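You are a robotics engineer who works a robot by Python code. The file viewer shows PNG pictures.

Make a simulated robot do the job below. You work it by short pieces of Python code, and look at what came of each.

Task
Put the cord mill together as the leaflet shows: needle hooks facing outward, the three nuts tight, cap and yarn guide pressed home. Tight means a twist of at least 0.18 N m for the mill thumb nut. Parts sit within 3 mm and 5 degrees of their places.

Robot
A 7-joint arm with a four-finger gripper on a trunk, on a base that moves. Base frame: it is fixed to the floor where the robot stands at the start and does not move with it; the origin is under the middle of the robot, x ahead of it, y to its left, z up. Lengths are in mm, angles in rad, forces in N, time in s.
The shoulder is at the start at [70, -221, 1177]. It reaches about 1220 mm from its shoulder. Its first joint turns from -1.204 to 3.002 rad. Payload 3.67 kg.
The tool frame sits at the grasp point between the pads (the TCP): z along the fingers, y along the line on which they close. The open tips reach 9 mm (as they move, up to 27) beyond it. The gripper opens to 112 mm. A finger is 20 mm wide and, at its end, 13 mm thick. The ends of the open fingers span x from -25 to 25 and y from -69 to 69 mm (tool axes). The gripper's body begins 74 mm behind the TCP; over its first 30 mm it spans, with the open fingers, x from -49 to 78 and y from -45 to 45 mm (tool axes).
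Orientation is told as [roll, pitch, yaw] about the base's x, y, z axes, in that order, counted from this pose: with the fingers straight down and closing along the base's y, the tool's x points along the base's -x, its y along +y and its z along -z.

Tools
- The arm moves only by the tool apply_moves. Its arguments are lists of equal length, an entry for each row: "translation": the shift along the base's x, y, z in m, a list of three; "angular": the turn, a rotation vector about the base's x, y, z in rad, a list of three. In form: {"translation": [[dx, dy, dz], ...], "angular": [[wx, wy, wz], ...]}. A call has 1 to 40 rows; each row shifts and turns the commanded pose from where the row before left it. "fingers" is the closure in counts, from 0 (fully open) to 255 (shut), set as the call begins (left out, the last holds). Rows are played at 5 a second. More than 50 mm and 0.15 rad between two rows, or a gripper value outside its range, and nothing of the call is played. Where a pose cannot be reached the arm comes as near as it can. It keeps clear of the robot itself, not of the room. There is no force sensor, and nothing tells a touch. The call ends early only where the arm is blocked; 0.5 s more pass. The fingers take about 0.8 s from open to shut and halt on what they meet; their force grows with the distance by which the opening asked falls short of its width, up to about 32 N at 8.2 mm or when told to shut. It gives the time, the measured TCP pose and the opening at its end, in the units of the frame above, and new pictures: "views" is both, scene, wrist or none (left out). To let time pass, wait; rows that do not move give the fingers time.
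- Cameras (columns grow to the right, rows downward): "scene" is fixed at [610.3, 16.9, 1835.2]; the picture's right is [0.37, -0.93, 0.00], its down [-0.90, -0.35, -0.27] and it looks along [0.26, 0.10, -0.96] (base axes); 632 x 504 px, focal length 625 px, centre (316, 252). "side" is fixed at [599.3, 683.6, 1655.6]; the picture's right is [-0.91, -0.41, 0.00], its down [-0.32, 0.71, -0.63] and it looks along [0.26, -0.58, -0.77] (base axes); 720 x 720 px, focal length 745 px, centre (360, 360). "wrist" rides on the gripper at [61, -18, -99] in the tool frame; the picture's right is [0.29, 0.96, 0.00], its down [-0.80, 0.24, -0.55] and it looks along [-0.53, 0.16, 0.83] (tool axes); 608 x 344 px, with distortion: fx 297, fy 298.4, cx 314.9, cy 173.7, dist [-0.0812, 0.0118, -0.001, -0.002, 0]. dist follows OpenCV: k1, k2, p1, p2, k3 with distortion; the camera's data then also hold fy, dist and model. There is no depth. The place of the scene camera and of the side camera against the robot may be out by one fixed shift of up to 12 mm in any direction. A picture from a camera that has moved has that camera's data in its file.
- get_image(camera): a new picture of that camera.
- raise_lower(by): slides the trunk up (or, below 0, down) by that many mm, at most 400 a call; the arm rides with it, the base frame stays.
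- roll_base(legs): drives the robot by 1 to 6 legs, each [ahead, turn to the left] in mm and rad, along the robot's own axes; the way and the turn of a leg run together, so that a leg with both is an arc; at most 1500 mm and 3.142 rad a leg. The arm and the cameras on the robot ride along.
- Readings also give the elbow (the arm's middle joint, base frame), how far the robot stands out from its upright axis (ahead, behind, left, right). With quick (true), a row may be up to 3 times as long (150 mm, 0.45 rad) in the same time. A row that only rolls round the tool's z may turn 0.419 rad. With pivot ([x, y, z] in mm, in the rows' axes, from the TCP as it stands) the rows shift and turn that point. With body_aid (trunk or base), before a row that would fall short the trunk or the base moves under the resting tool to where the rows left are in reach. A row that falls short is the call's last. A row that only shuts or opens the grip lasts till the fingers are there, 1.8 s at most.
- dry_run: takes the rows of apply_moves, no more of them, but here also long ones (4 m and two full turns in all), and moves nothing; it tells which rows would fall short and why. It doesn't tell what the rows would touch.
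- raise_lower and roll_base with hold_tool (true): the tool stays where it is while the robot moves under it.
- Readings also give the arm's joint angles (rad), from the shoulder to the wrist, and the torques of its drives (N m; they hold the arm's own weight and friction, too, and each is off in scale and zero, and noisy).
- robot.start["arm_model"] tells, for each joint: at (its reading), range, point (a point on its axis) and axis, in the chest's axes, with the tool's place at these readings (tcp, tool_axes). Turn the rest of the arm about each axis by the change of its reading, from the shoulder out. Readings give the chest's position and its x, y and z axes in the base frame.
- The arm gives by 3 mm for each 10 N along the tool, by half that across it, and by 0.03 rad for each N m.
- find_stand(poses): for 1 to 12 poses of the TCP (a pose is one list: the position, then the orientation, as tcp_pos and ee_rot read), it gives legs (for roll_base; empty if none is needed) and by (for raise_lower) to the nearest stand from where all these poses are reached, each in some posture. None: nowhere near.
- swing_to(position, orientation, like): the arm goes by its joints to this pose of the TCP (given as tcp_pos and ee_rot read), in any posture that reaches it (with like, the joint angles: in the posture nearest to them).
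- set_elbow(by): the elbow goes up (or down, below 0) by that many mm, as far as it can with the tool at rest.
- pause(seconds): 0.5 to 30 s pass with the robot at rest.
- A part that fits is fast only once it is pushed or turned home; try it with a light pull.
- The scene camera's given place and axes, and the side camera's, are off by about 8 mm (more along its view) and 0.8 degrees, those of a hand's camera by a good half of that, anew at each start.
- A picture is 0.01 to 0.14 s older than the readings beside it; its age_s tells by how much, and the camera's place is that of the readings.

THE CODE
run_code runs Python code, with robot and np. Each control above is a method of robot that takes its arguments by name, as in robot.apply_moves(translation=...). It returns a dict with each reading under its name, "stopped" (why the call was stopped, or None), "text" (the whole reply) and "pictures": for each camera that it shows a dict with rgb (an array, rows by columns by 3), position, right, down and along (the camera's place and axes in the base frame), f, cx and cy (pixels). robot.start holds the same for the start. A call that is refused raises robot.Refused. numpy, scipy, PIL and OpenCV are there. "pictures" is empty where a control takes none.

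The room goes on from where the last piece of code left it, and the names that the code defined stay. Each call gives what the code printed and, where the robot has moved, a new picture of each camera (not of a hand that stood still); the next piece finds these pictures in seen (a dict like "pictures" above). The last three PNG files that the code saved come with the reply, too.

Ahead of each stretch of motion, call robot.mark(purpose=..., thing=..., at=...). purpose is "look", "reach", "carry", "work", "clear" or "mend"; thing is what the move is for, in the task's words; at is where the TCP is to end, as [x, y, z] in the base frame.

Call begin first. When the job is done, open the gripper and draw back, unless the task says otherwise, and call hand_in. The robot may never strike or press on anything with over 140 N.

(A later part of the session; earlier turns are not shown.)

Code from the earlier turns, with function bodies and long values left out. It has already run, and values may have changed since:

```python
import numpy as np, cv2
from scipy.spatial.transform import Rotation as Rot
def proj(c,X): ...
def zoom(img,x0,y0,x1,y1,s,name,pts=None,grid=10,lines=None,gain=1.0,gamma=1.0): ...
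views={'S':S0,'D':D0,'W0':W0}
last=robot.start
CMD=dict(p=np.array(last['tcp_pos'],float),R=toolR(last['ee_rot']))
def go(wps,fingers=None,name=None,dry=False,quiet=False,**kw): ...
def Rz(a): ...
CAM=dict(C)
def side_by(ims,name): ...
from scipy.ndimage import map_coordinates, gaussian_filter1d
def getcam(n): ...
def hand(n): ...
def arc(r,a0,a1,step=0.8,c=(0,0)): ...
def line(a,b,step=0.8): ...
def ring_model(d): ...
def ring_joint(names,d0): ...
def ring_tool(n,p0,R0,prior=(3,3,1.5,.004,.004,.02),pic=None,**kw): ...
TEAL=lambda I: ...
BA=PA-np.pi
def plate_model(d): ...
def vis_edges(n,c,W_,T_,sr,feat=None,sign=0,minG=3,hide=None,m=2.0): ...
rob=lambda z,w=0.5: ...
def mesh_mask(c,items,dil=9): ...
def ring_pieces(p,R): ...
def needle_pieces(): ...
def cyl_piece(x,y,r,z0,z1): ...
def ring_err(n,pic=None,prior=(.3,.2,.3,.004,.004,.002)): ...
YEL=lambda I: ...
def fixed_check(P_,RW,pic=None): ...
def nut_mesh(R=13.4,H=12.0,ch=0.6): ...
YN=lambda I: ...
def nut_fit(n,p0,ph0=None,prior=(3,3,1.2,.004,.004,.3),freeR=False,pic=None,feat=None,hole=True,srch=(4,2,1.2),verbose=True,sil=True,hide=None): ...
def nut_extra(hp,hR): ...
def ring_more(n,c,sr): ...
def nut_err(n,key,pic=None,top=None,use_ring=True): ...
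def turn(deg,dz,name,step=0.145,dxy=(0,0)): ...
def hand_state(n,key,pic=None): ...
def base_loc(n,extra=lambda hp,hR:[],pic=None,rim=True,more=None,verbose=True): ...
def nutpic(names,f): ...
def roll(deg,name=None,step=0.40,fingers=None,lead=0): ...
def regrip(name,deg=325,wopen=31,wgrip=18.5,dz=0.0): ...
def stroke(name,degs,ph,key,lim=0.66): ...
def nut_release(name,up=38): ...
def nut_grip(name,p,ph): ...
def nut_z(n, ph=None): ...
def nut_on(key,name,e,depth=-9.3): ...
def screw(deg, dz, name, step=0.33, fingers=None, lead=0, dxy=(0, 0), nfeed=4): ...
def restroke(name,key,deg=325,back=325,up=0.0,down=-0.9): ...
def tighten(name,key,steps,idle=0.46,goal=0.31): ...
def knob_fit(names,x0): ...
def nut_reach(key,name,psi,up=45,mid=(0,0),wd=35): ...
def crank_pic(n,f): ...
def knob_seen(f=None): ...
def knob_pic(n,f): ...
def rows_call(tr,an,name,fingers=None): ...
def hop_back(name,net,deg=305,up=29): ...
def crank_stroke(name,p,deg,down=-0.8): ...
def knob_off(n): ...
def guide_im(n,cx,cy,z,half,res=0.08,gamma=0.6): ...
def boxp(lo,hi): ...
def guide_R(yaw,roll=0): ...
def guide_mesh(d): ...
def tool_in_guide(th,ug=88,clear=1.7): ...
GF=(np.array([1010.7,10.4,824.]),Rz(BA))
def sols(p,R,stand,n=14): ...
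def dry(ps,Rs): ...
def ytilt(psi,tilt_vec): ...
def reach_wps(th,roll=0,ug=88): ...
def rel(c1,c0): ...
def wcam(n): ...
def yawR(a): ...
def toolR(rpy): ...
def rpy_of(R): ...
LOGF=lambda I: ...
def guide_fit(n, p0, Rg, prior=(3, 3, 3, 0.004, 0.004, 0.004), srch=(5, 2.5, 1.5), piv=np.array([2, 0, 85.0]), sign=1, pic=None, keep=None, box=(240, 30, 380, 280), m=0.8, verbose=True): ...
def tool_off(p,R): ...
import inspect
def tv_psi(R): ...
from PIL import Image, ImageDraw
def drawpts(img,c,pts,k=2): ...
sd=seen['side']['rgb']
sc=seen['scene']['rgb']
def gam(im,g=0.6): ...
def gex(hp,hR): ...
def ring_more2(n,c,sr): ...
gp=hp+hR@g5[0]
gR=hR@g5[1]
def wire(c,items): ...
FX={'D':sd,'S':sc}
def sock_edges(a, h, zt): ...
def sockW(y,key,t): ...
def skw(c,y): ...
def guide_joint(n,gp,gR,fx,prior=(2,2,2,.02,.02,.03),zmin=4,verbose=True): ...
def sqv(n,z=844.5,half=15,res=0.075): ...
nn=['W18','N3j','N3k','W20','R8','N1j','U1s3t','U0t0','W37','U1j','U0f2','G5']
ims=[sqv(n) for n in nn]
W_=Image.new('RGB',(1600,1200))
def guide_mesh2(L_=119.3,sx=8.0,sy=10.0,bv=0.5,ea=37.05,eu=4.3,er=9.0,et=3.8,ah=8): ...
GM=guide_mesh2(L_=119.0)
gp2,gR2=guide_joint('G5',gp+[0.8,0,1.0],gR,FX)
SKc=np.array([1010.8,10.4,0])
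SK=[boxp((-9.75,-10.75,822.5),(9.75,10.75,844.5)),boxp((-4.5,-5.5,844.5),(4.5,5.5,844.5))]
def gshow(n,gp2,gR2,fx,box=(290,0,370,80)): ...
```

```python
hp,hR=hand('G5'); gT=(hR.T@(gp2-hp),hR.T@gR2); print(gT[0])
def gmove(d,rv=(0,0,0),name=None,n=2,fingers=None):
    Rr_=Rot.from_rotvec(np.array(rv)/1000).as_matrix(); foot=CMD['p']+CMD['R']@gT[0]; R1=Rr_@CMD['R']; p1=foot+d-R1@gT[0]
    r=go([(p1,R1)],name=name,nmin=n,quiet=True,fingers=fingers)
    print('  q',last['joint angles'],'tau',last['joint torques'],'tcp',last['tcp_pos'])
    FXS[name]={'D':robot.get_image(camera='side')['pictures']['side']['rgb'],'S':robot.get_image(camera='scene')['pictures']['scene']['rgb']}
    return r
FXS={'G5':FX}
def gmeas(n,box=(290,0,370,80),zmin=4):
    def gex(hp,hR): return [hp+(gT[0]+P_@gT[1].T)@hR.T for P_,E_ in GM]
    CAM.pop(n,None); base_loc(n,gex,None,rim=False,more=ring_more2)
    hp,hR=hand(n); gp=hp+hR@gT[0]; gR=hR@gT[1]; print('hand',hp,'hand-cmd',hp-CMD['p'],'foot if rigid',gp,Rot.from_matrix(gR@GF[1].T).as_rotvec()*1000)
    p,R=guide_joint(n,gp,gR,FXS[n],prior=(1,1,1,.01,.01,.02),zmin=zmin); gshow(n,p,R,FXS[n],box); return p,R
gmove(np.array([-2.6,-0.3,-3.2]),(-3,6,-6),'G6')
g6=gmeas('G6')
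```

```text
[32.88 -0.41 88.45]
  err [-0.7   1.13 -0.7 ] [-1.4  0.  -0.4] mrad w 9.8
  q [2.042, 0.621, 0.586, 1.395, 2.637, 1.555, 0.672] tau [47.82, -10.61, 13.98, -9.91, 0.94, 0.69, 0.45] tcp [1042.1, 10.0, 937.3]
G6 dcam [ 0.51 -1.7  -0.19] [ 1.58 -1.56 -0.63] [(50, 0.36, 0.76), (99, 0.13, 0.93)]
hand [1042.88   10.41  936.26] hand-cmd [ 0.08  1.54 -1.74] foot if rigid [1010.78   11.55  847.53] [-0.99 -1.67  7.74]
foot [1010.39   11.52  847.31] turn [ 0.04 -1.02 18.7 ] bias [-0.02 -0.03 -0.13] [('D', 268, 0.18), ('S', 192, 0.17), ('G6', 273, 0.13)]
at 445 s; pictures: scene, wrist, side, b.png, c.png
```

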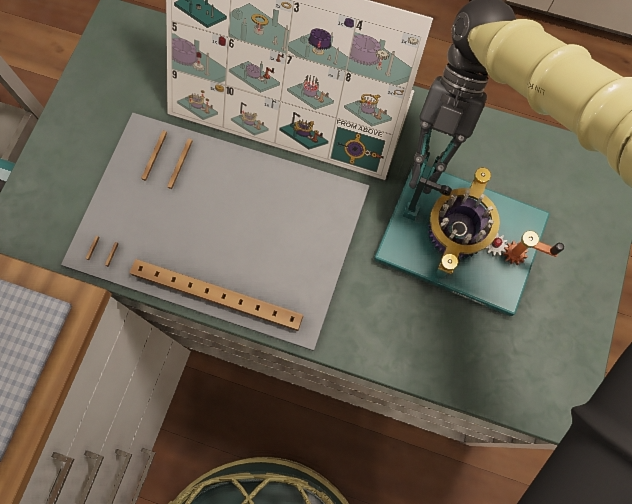

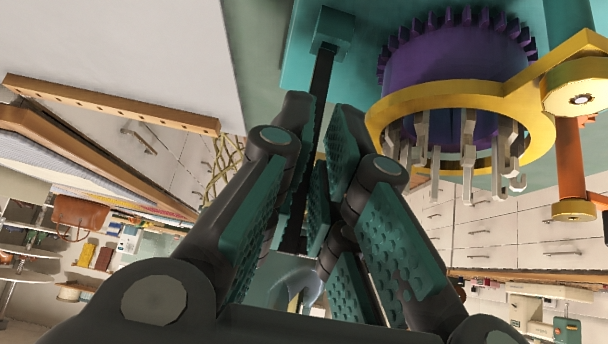

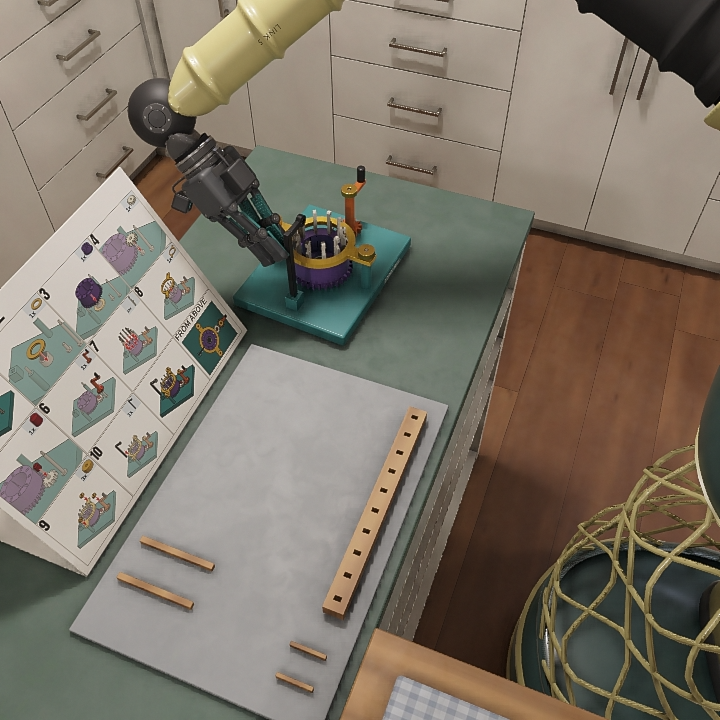

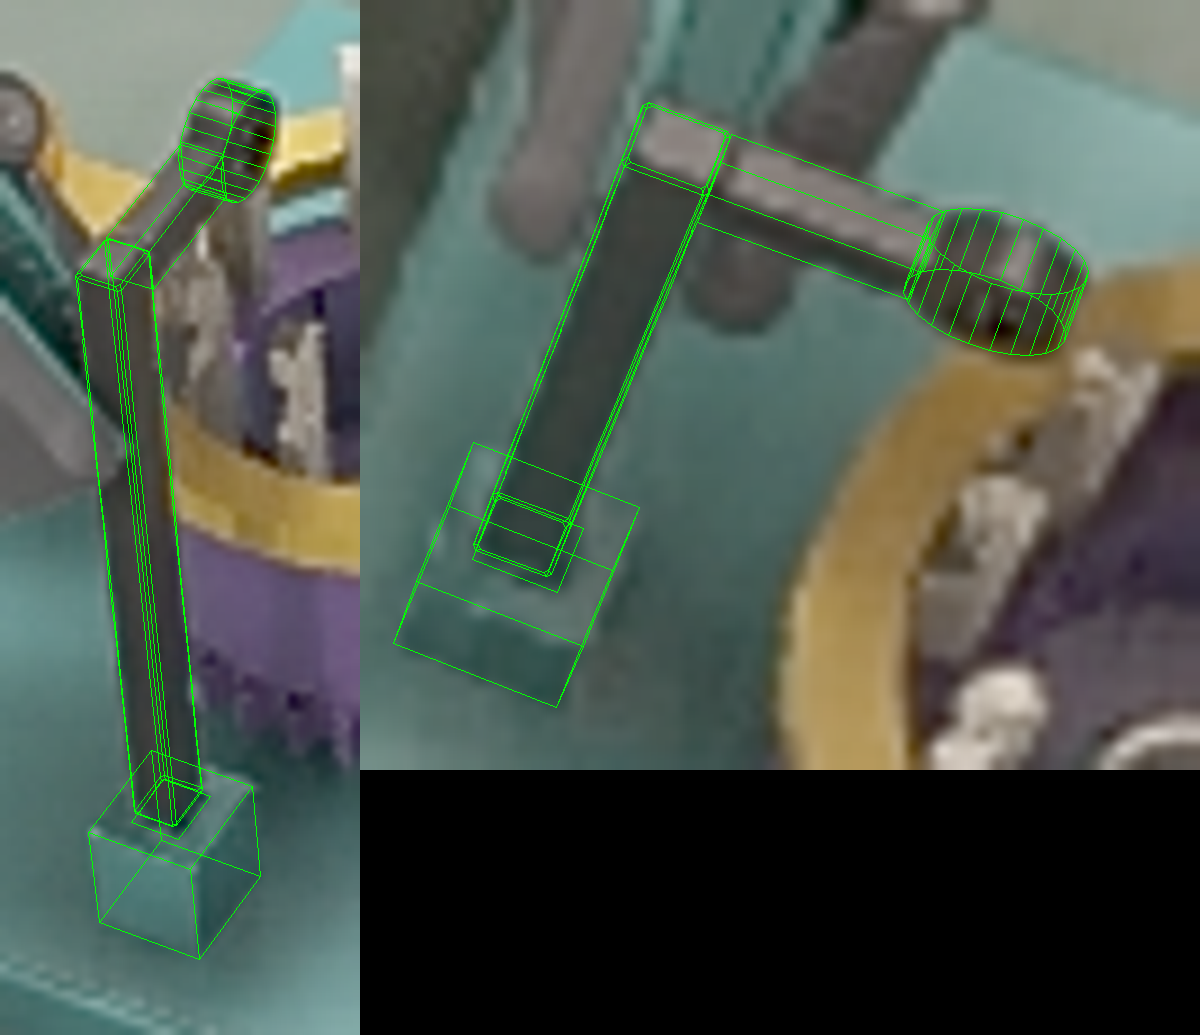

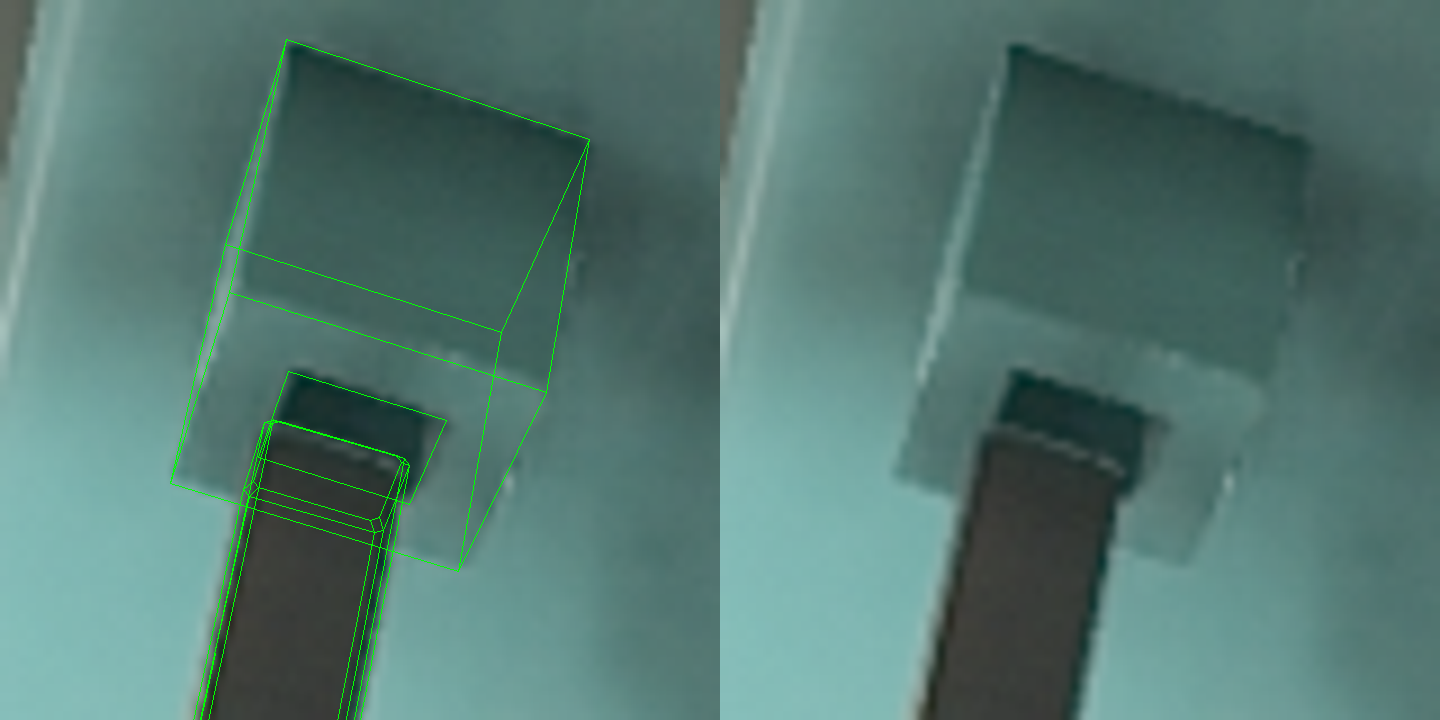

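```python
gmove(np.array([0.15,-0.9,-1.6]),(0,0,0),'G7')
g7=gmeas('G7')
```

```text
err [-0.55  0.83  0.5 ] [-1.4  0.  -0.4] mrad w 9.8
  q [2.042, 0.623, 0.586, 1.395, 2.637, 1.555, 0.67] tau [47.22, -10.5, 13.67, -9.98, 0.9, 0.65, 0.48] tcp [1042.4, 8.8, 936.9]
G7 dcam [-0.59 -1.89 -0.02] [ 0.94 -0.45 -0.4 ] [(52, 0.29, 0.83), (94, 0.1, 0.94)]
hand [1042.84    8.89  935.15] hand-cmd [-0.1   0.92 -1.25] foot if rigid [1010.47   10.16  846.52] [0.24 1.42 7.3 ]
foot [1010.28   10.11  846.38] turn [ 0.15  0.99 10.9 ] bias [-0.04 -0.03 -0.14] [('D', 262, 0.15), ('S', 189, 0.17), ('G7', 273, 0.15)]
at 446 s; pictures: scene, wrist, side, b.png, c.png
```

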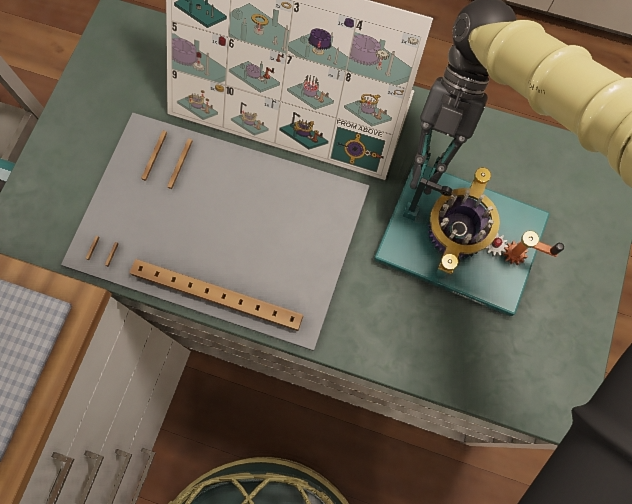

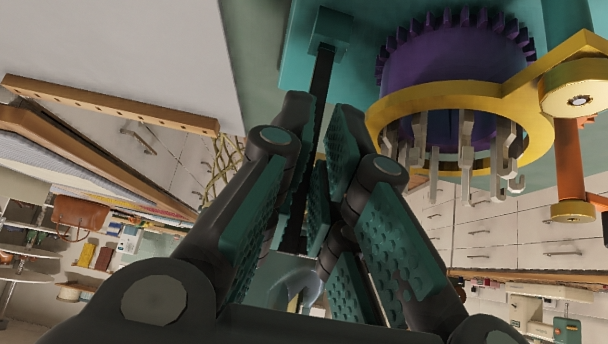

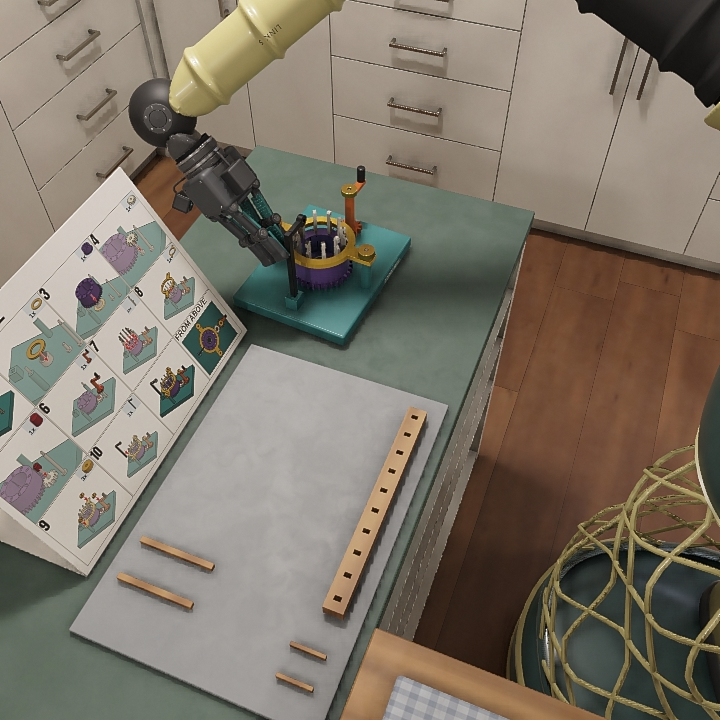

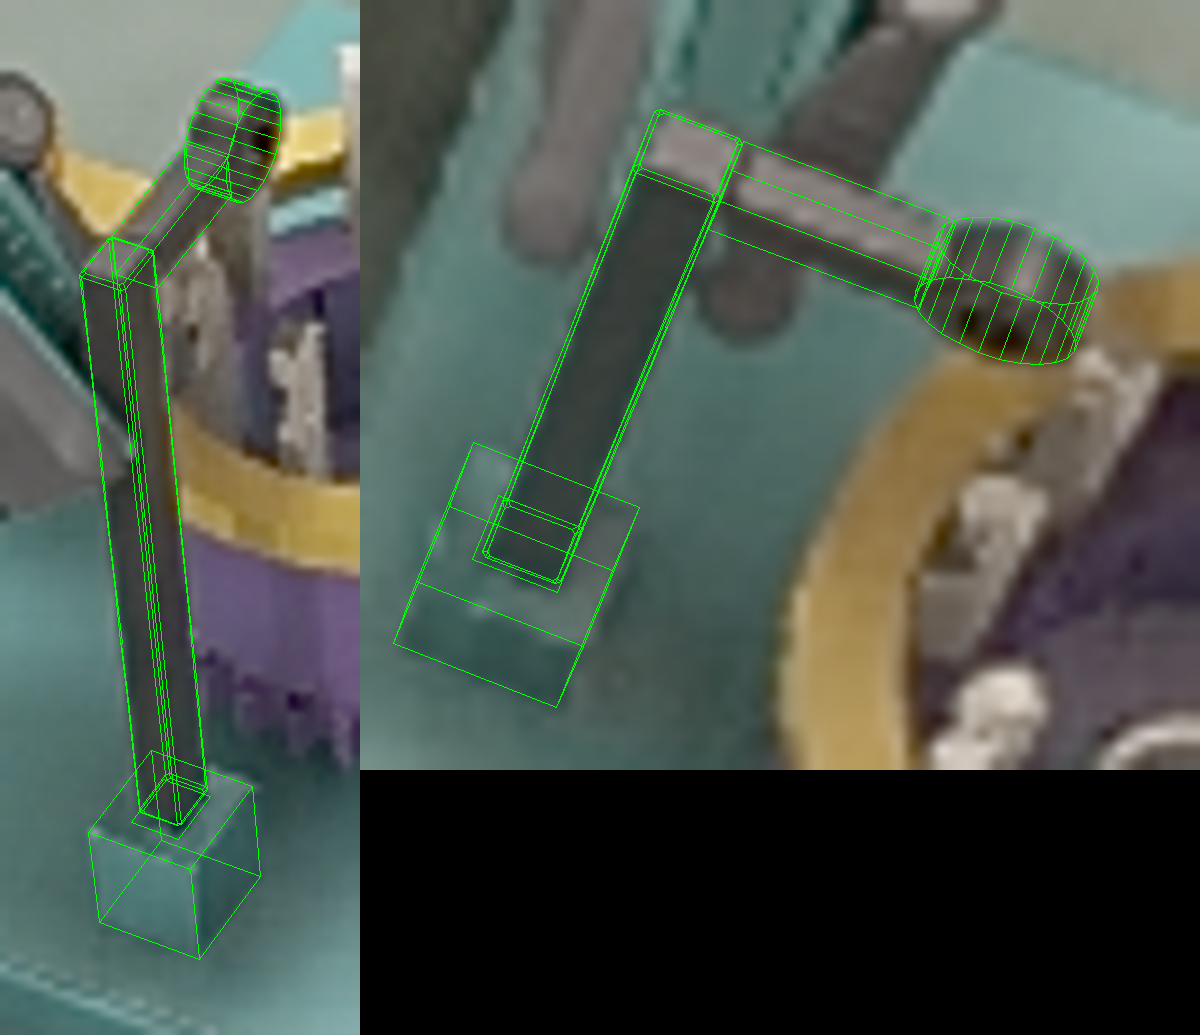

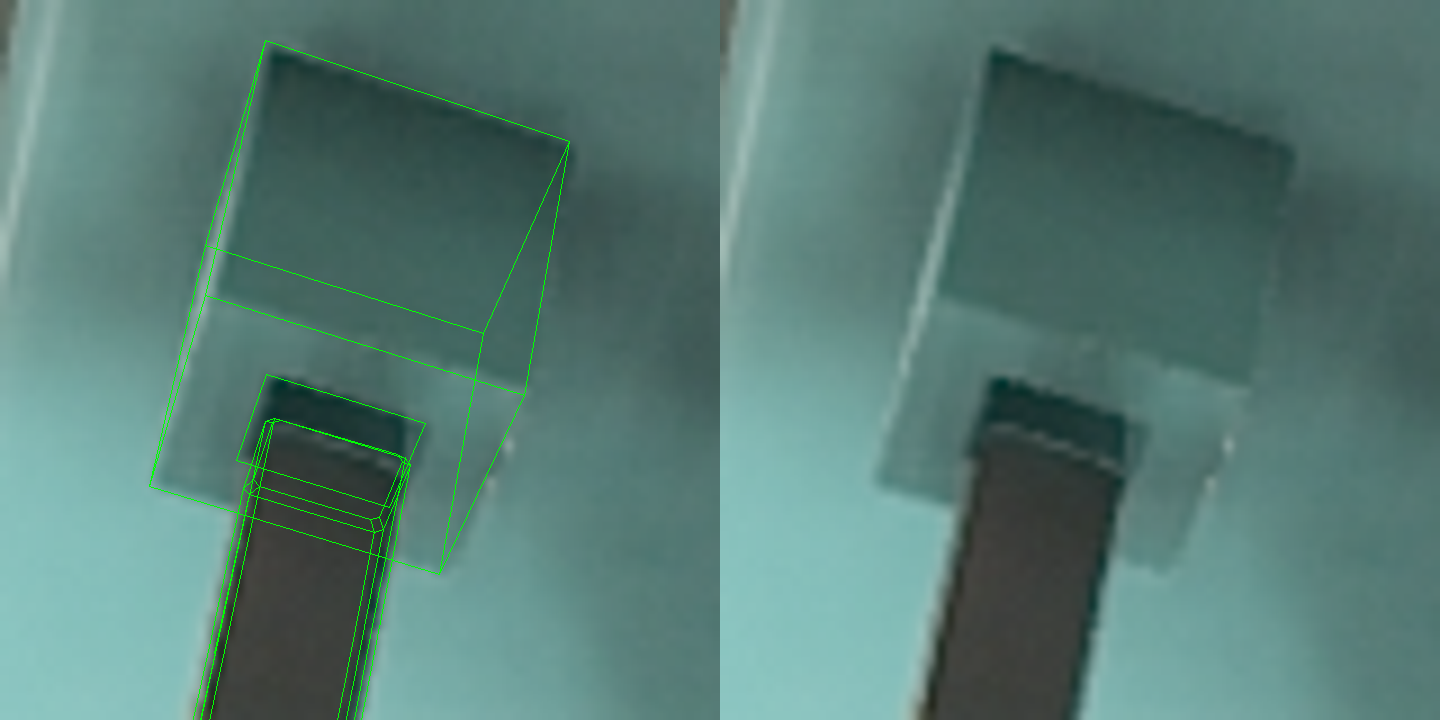

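```python
gmove(np.array([0.25,0.15,-7.0]),(0,0,0),'G8',n=4)
g8=gmeas('G8')
```

```text
err [-1.    1.08 -1.4 ] [-2.   2.1 -1.8] mrad w 9.8
  q [1.998, 0.651, 0.656, 1.389, 2.583, 1.569, 0.703] tau [48.72, -10.61, 15.1, -8.44, 0.99, 0.42, 0.49] tcp [1042.2, 9.2, 928.0]
G8 dcam [ 0.03 -2.22 -0.03] [ 0.81 -0.62 -0.47] [(55, 0.29, 0.8), (87, 0.12, 0.95)]
hand [1043.52    9.25  927.31] hand-cmd [ 0.32  1.13 -2.09] foot if rigid [1011.27   10.27  838.63] [-2.04  0.01  8.47]
foot [1011.03   10.24  838.77] turn [-1.71  0.03 14.9 ] bias [-0.03 -0.01 -0.11] [('D', 234, 0.13), ('S', 178, 0.19), ('G8', 193, 0.11)]
at 447 s; pictures: scene, wrist, side, b.png, c.png
```

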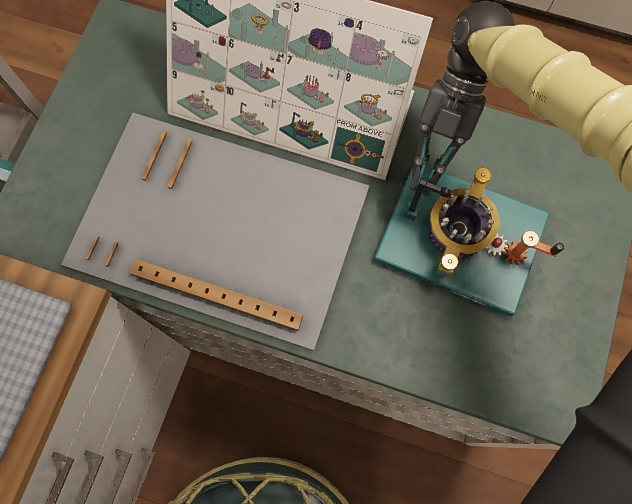

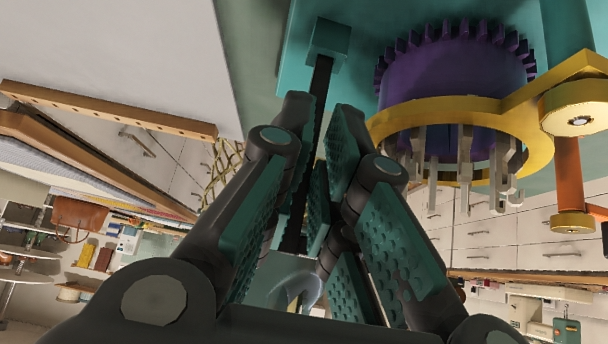

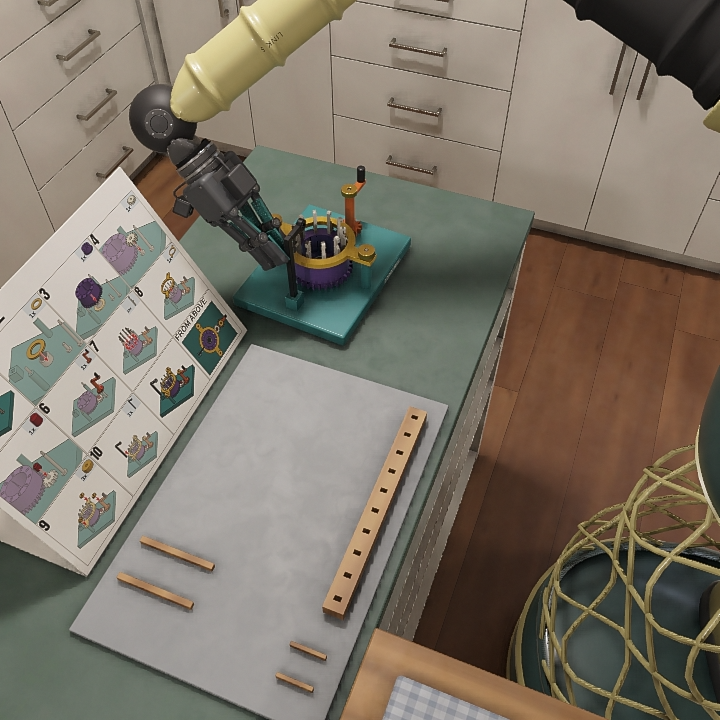

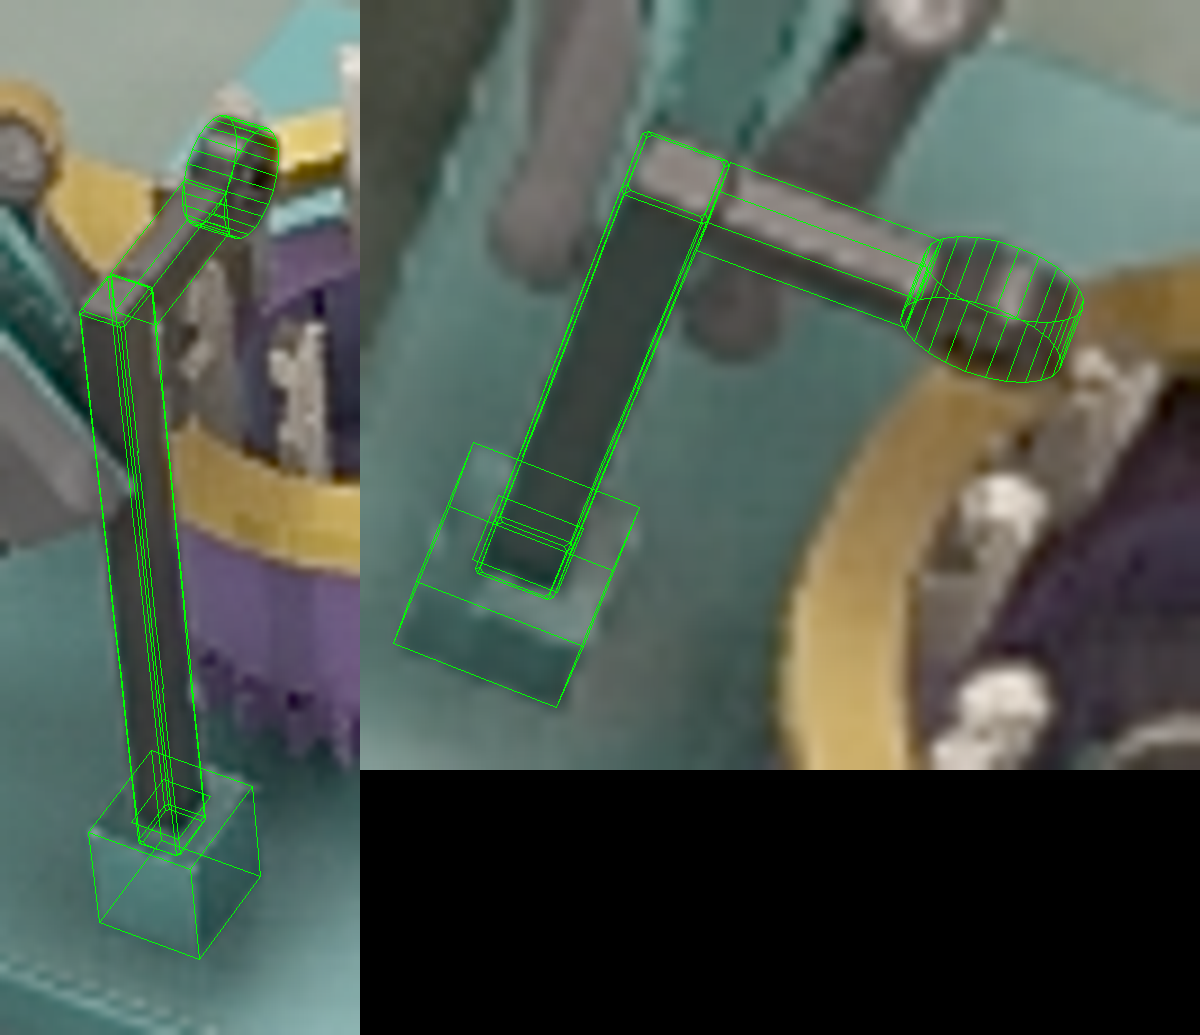

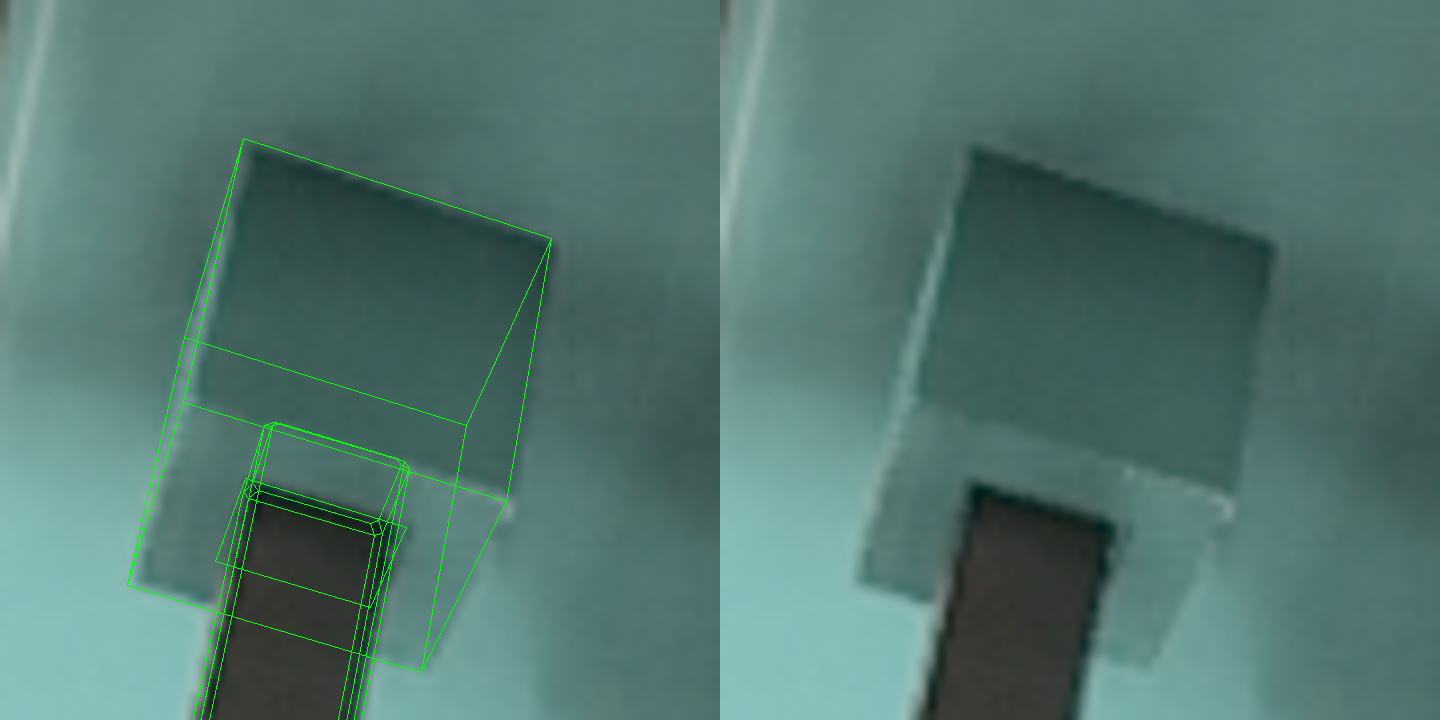

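```python
gmove(np.array([-0.5,0.0,-16.5]),(0,0,0),'G9',n=5)
g9=gmeas('G9',box=(280,20,360,100))
```

```text
err [-0.9   0.48 -0.  ] [-1.5 -2.9 -1.4] mrad w 9.8
  q [1.979, 0.651, 0.654, 1.386, 2.578, 1.552, 0.696] tau [45.72, -10.28, 14.3, -8.69, 0.97, 0.6, 0.41] tcp [1041.8, 8.6, 912.9]
G9 dcam [ 0.78 -0.95 -0.9 ] [-0.83 -1.4   1.05] [(53, 0.39, 0.6), (73, 0.1, 0.97)]
hand [1043.08    8.87  912.34] hand-cmd [ 0.38  0.75 -0.56] foot if rigid [1010.97   10.02  823.61] [-0.91 -1.5   7.61]
foot [1011.04    9.87  823.59] turn [-3.32 -4.06 11.1 ] bias [-0.02 -0.01 -0.04] [('D', 172, 0.18), ('S', 130, 0.22), ('G9', 135, 0.07)]
at 449 s; pictures: scene, wrist, side, b.png, c.png
```

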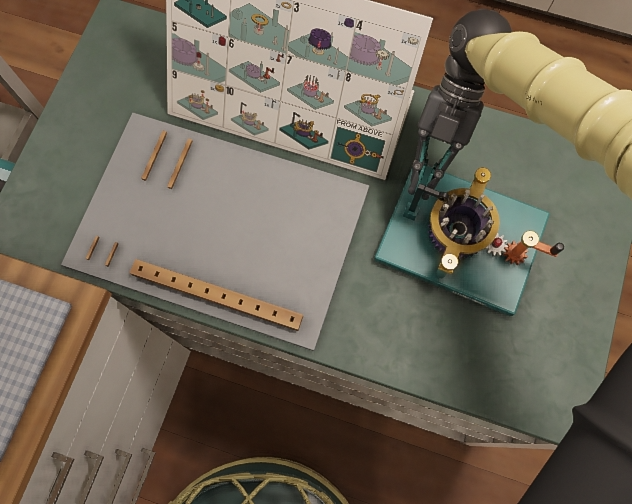

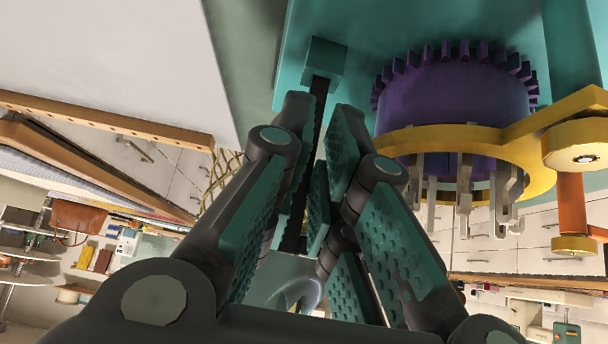

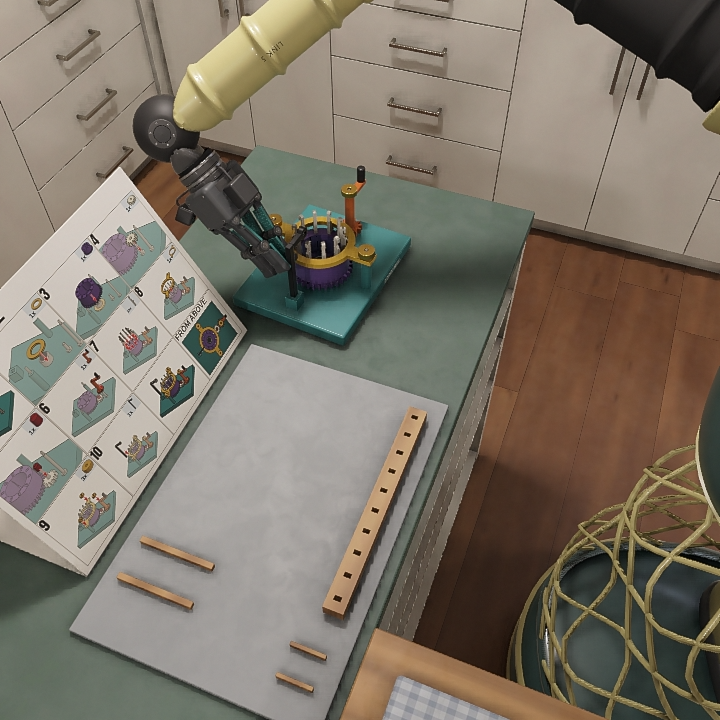

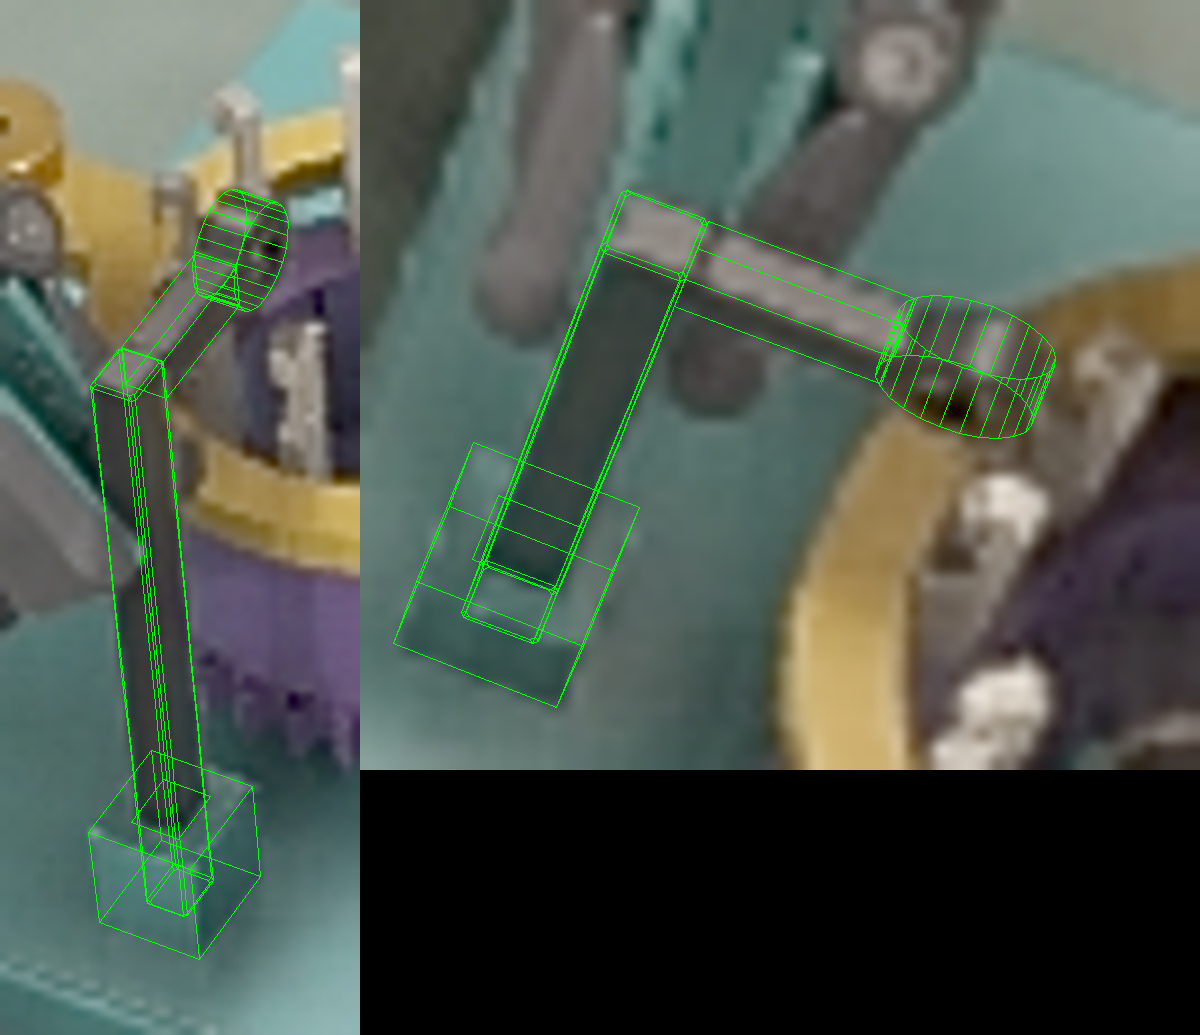

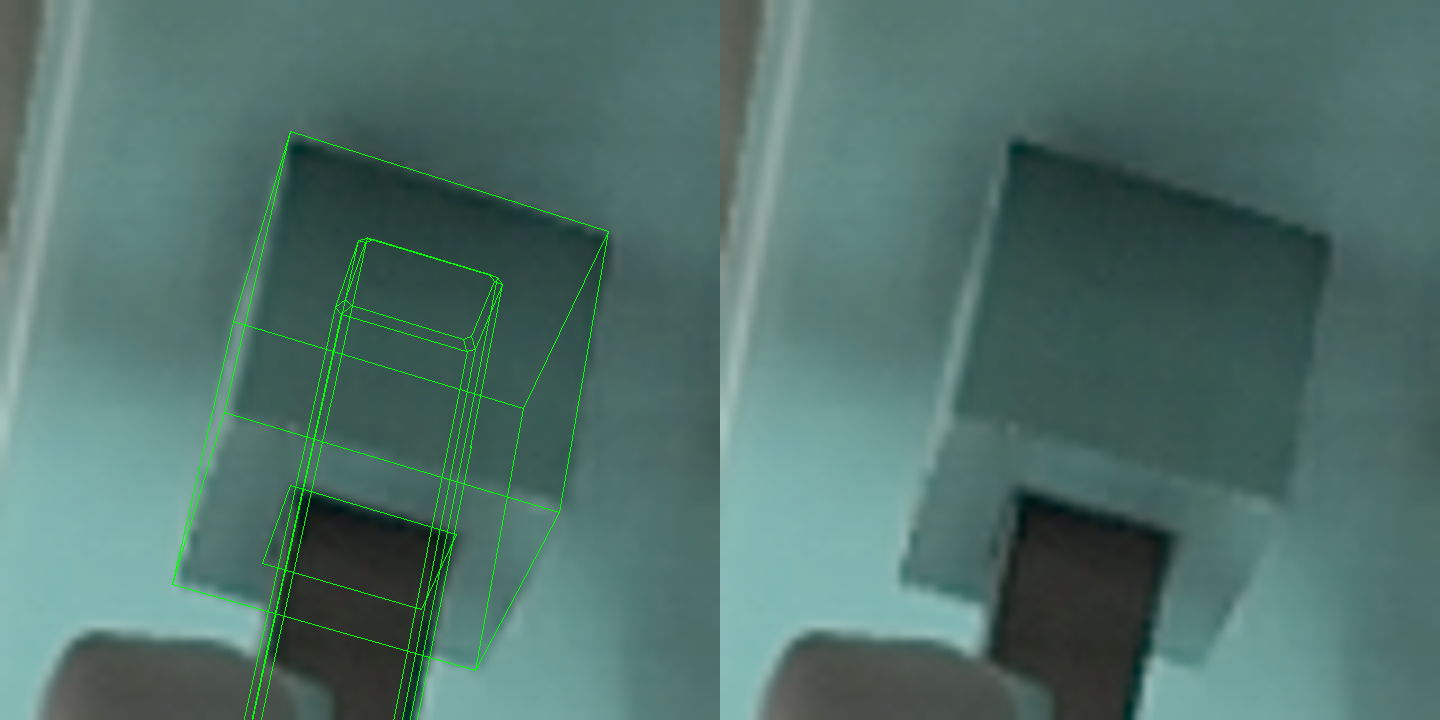

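```python
robot.mark(purpose='work',thing='yarn guide',at=[float(v) for v in CMD['p']+[-1.9,0,-6.8]])
p_touch=CMD['p'].copy()
gmove(np.array([-1.9,0.05,-6.8]),(0,0,0),'G10',n=4)
g10=gmeas('G10',box=(280,20,360,100))
```

```text
err [0.9  0.53 6.3 ] [ 0.6  9.  -0.7] mrad w 9.8
  q [1.972, 0.649, 0.656, 1.375, 2.587, 1.562, 0.691] tau [34.14, -11.35, 8.99, -4.48, -0.06, -1.54, 0.49] tcp [1041.7, 8.7, 912.4]
G10 dcam [ 0.   -1.22 -0.78] [ 0.19 -0.57 -0.1 ] [(57, 0.32, 0.72), (76, 0.1, 0.97)]
hand [1043.02    8.84  912.04] hand-cmd [2.22 0.67 5.94] foot if rigid [1010.03   10.41  823.65] [3.52 8.41 6.74]
foot [1010.84    9.92  823.35] turn [-2.41 -1.96  9.68] bias [-0.01 -0.   -0.04] [('D', 174, 0.19), ('S', 137, 0.3), ('G10', 134, 0.14)]
at 450 s; pictures: scene, wrist, side, b.png, c.png
```

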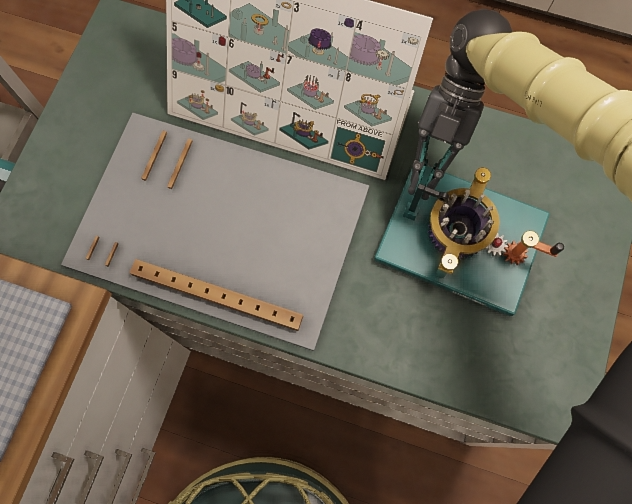

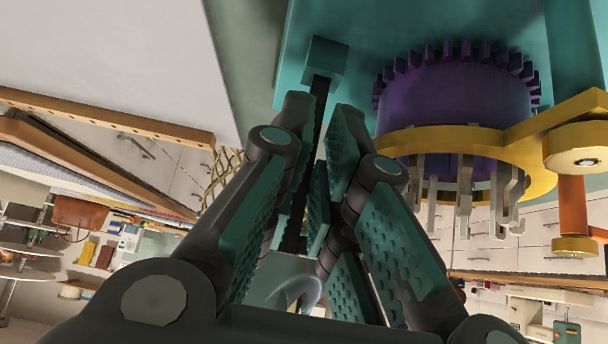

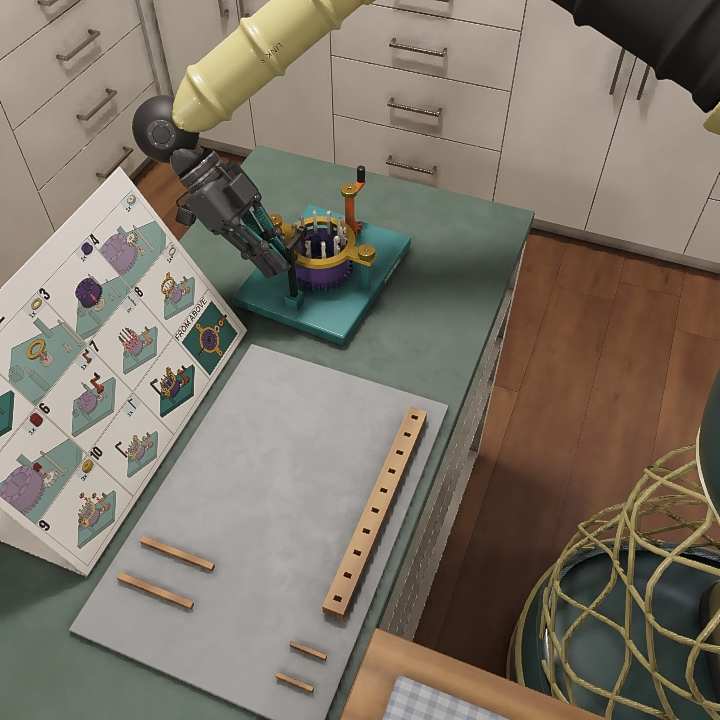

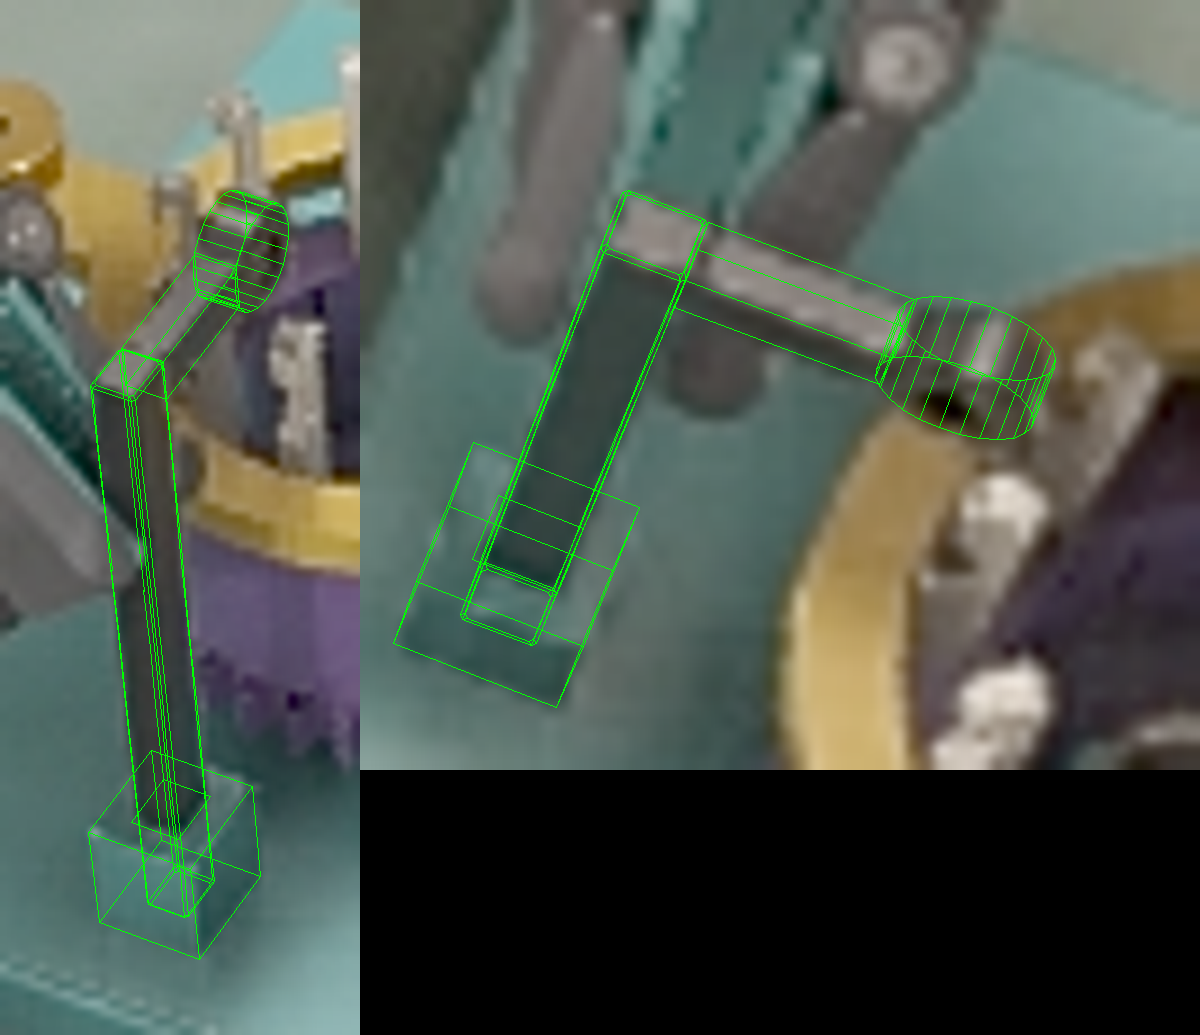

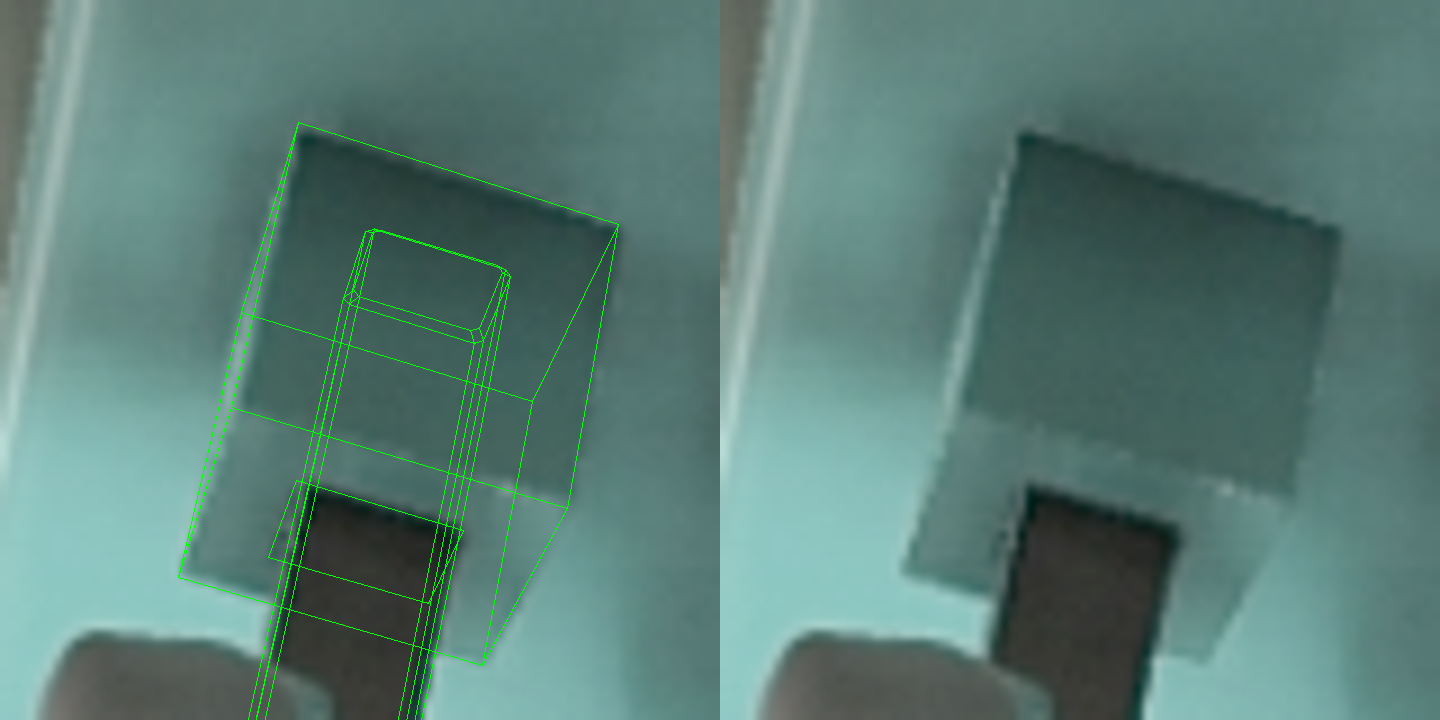

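```python
p_press=CMD['p'].copy()
gmove(np.array([1.9+0.7,0.0,6.8+3.0]),(0,0,0),'G11',n=4)
g11=gmeas('G11',box=(280,20,360,100))
```

```text
err [-1.7   0.33 -3.2 ] [ 0.4  4.  -3.7] mrad w 9.8
  q [1.979, 0.653, 0.656, 1.386, 2.58, 1.553, 0.696] tau [50.06, -8.78, 14.65, -10.32, 0.82, 1.25, 0.46] tcp [1041.7, 8.5, 912.7]
G11 dcam [-0.07 -1.28 -0.46] [ 0.41 -0.16  0.34] [(55, 0.3, 0.71), (75, 0.11, 0.93)]
hand [1042.95    8.78  912.15] hand-cmd [-0.45  0.61 -3.75] foot if rigid [1010.5    10.17  823.55] [1.59 2.32 7.01]
foot [1010.93    9.85  823.4 ] turn [-2.88 -3.74  9.77] bias [-0.02 -0.   -0.05] [('D', 176, 0.18), ('S', 132, 0.29), ('G11', 135, 0.15)]
at 451 s; pictures: scene, wrist, side, b.png, c.png
```

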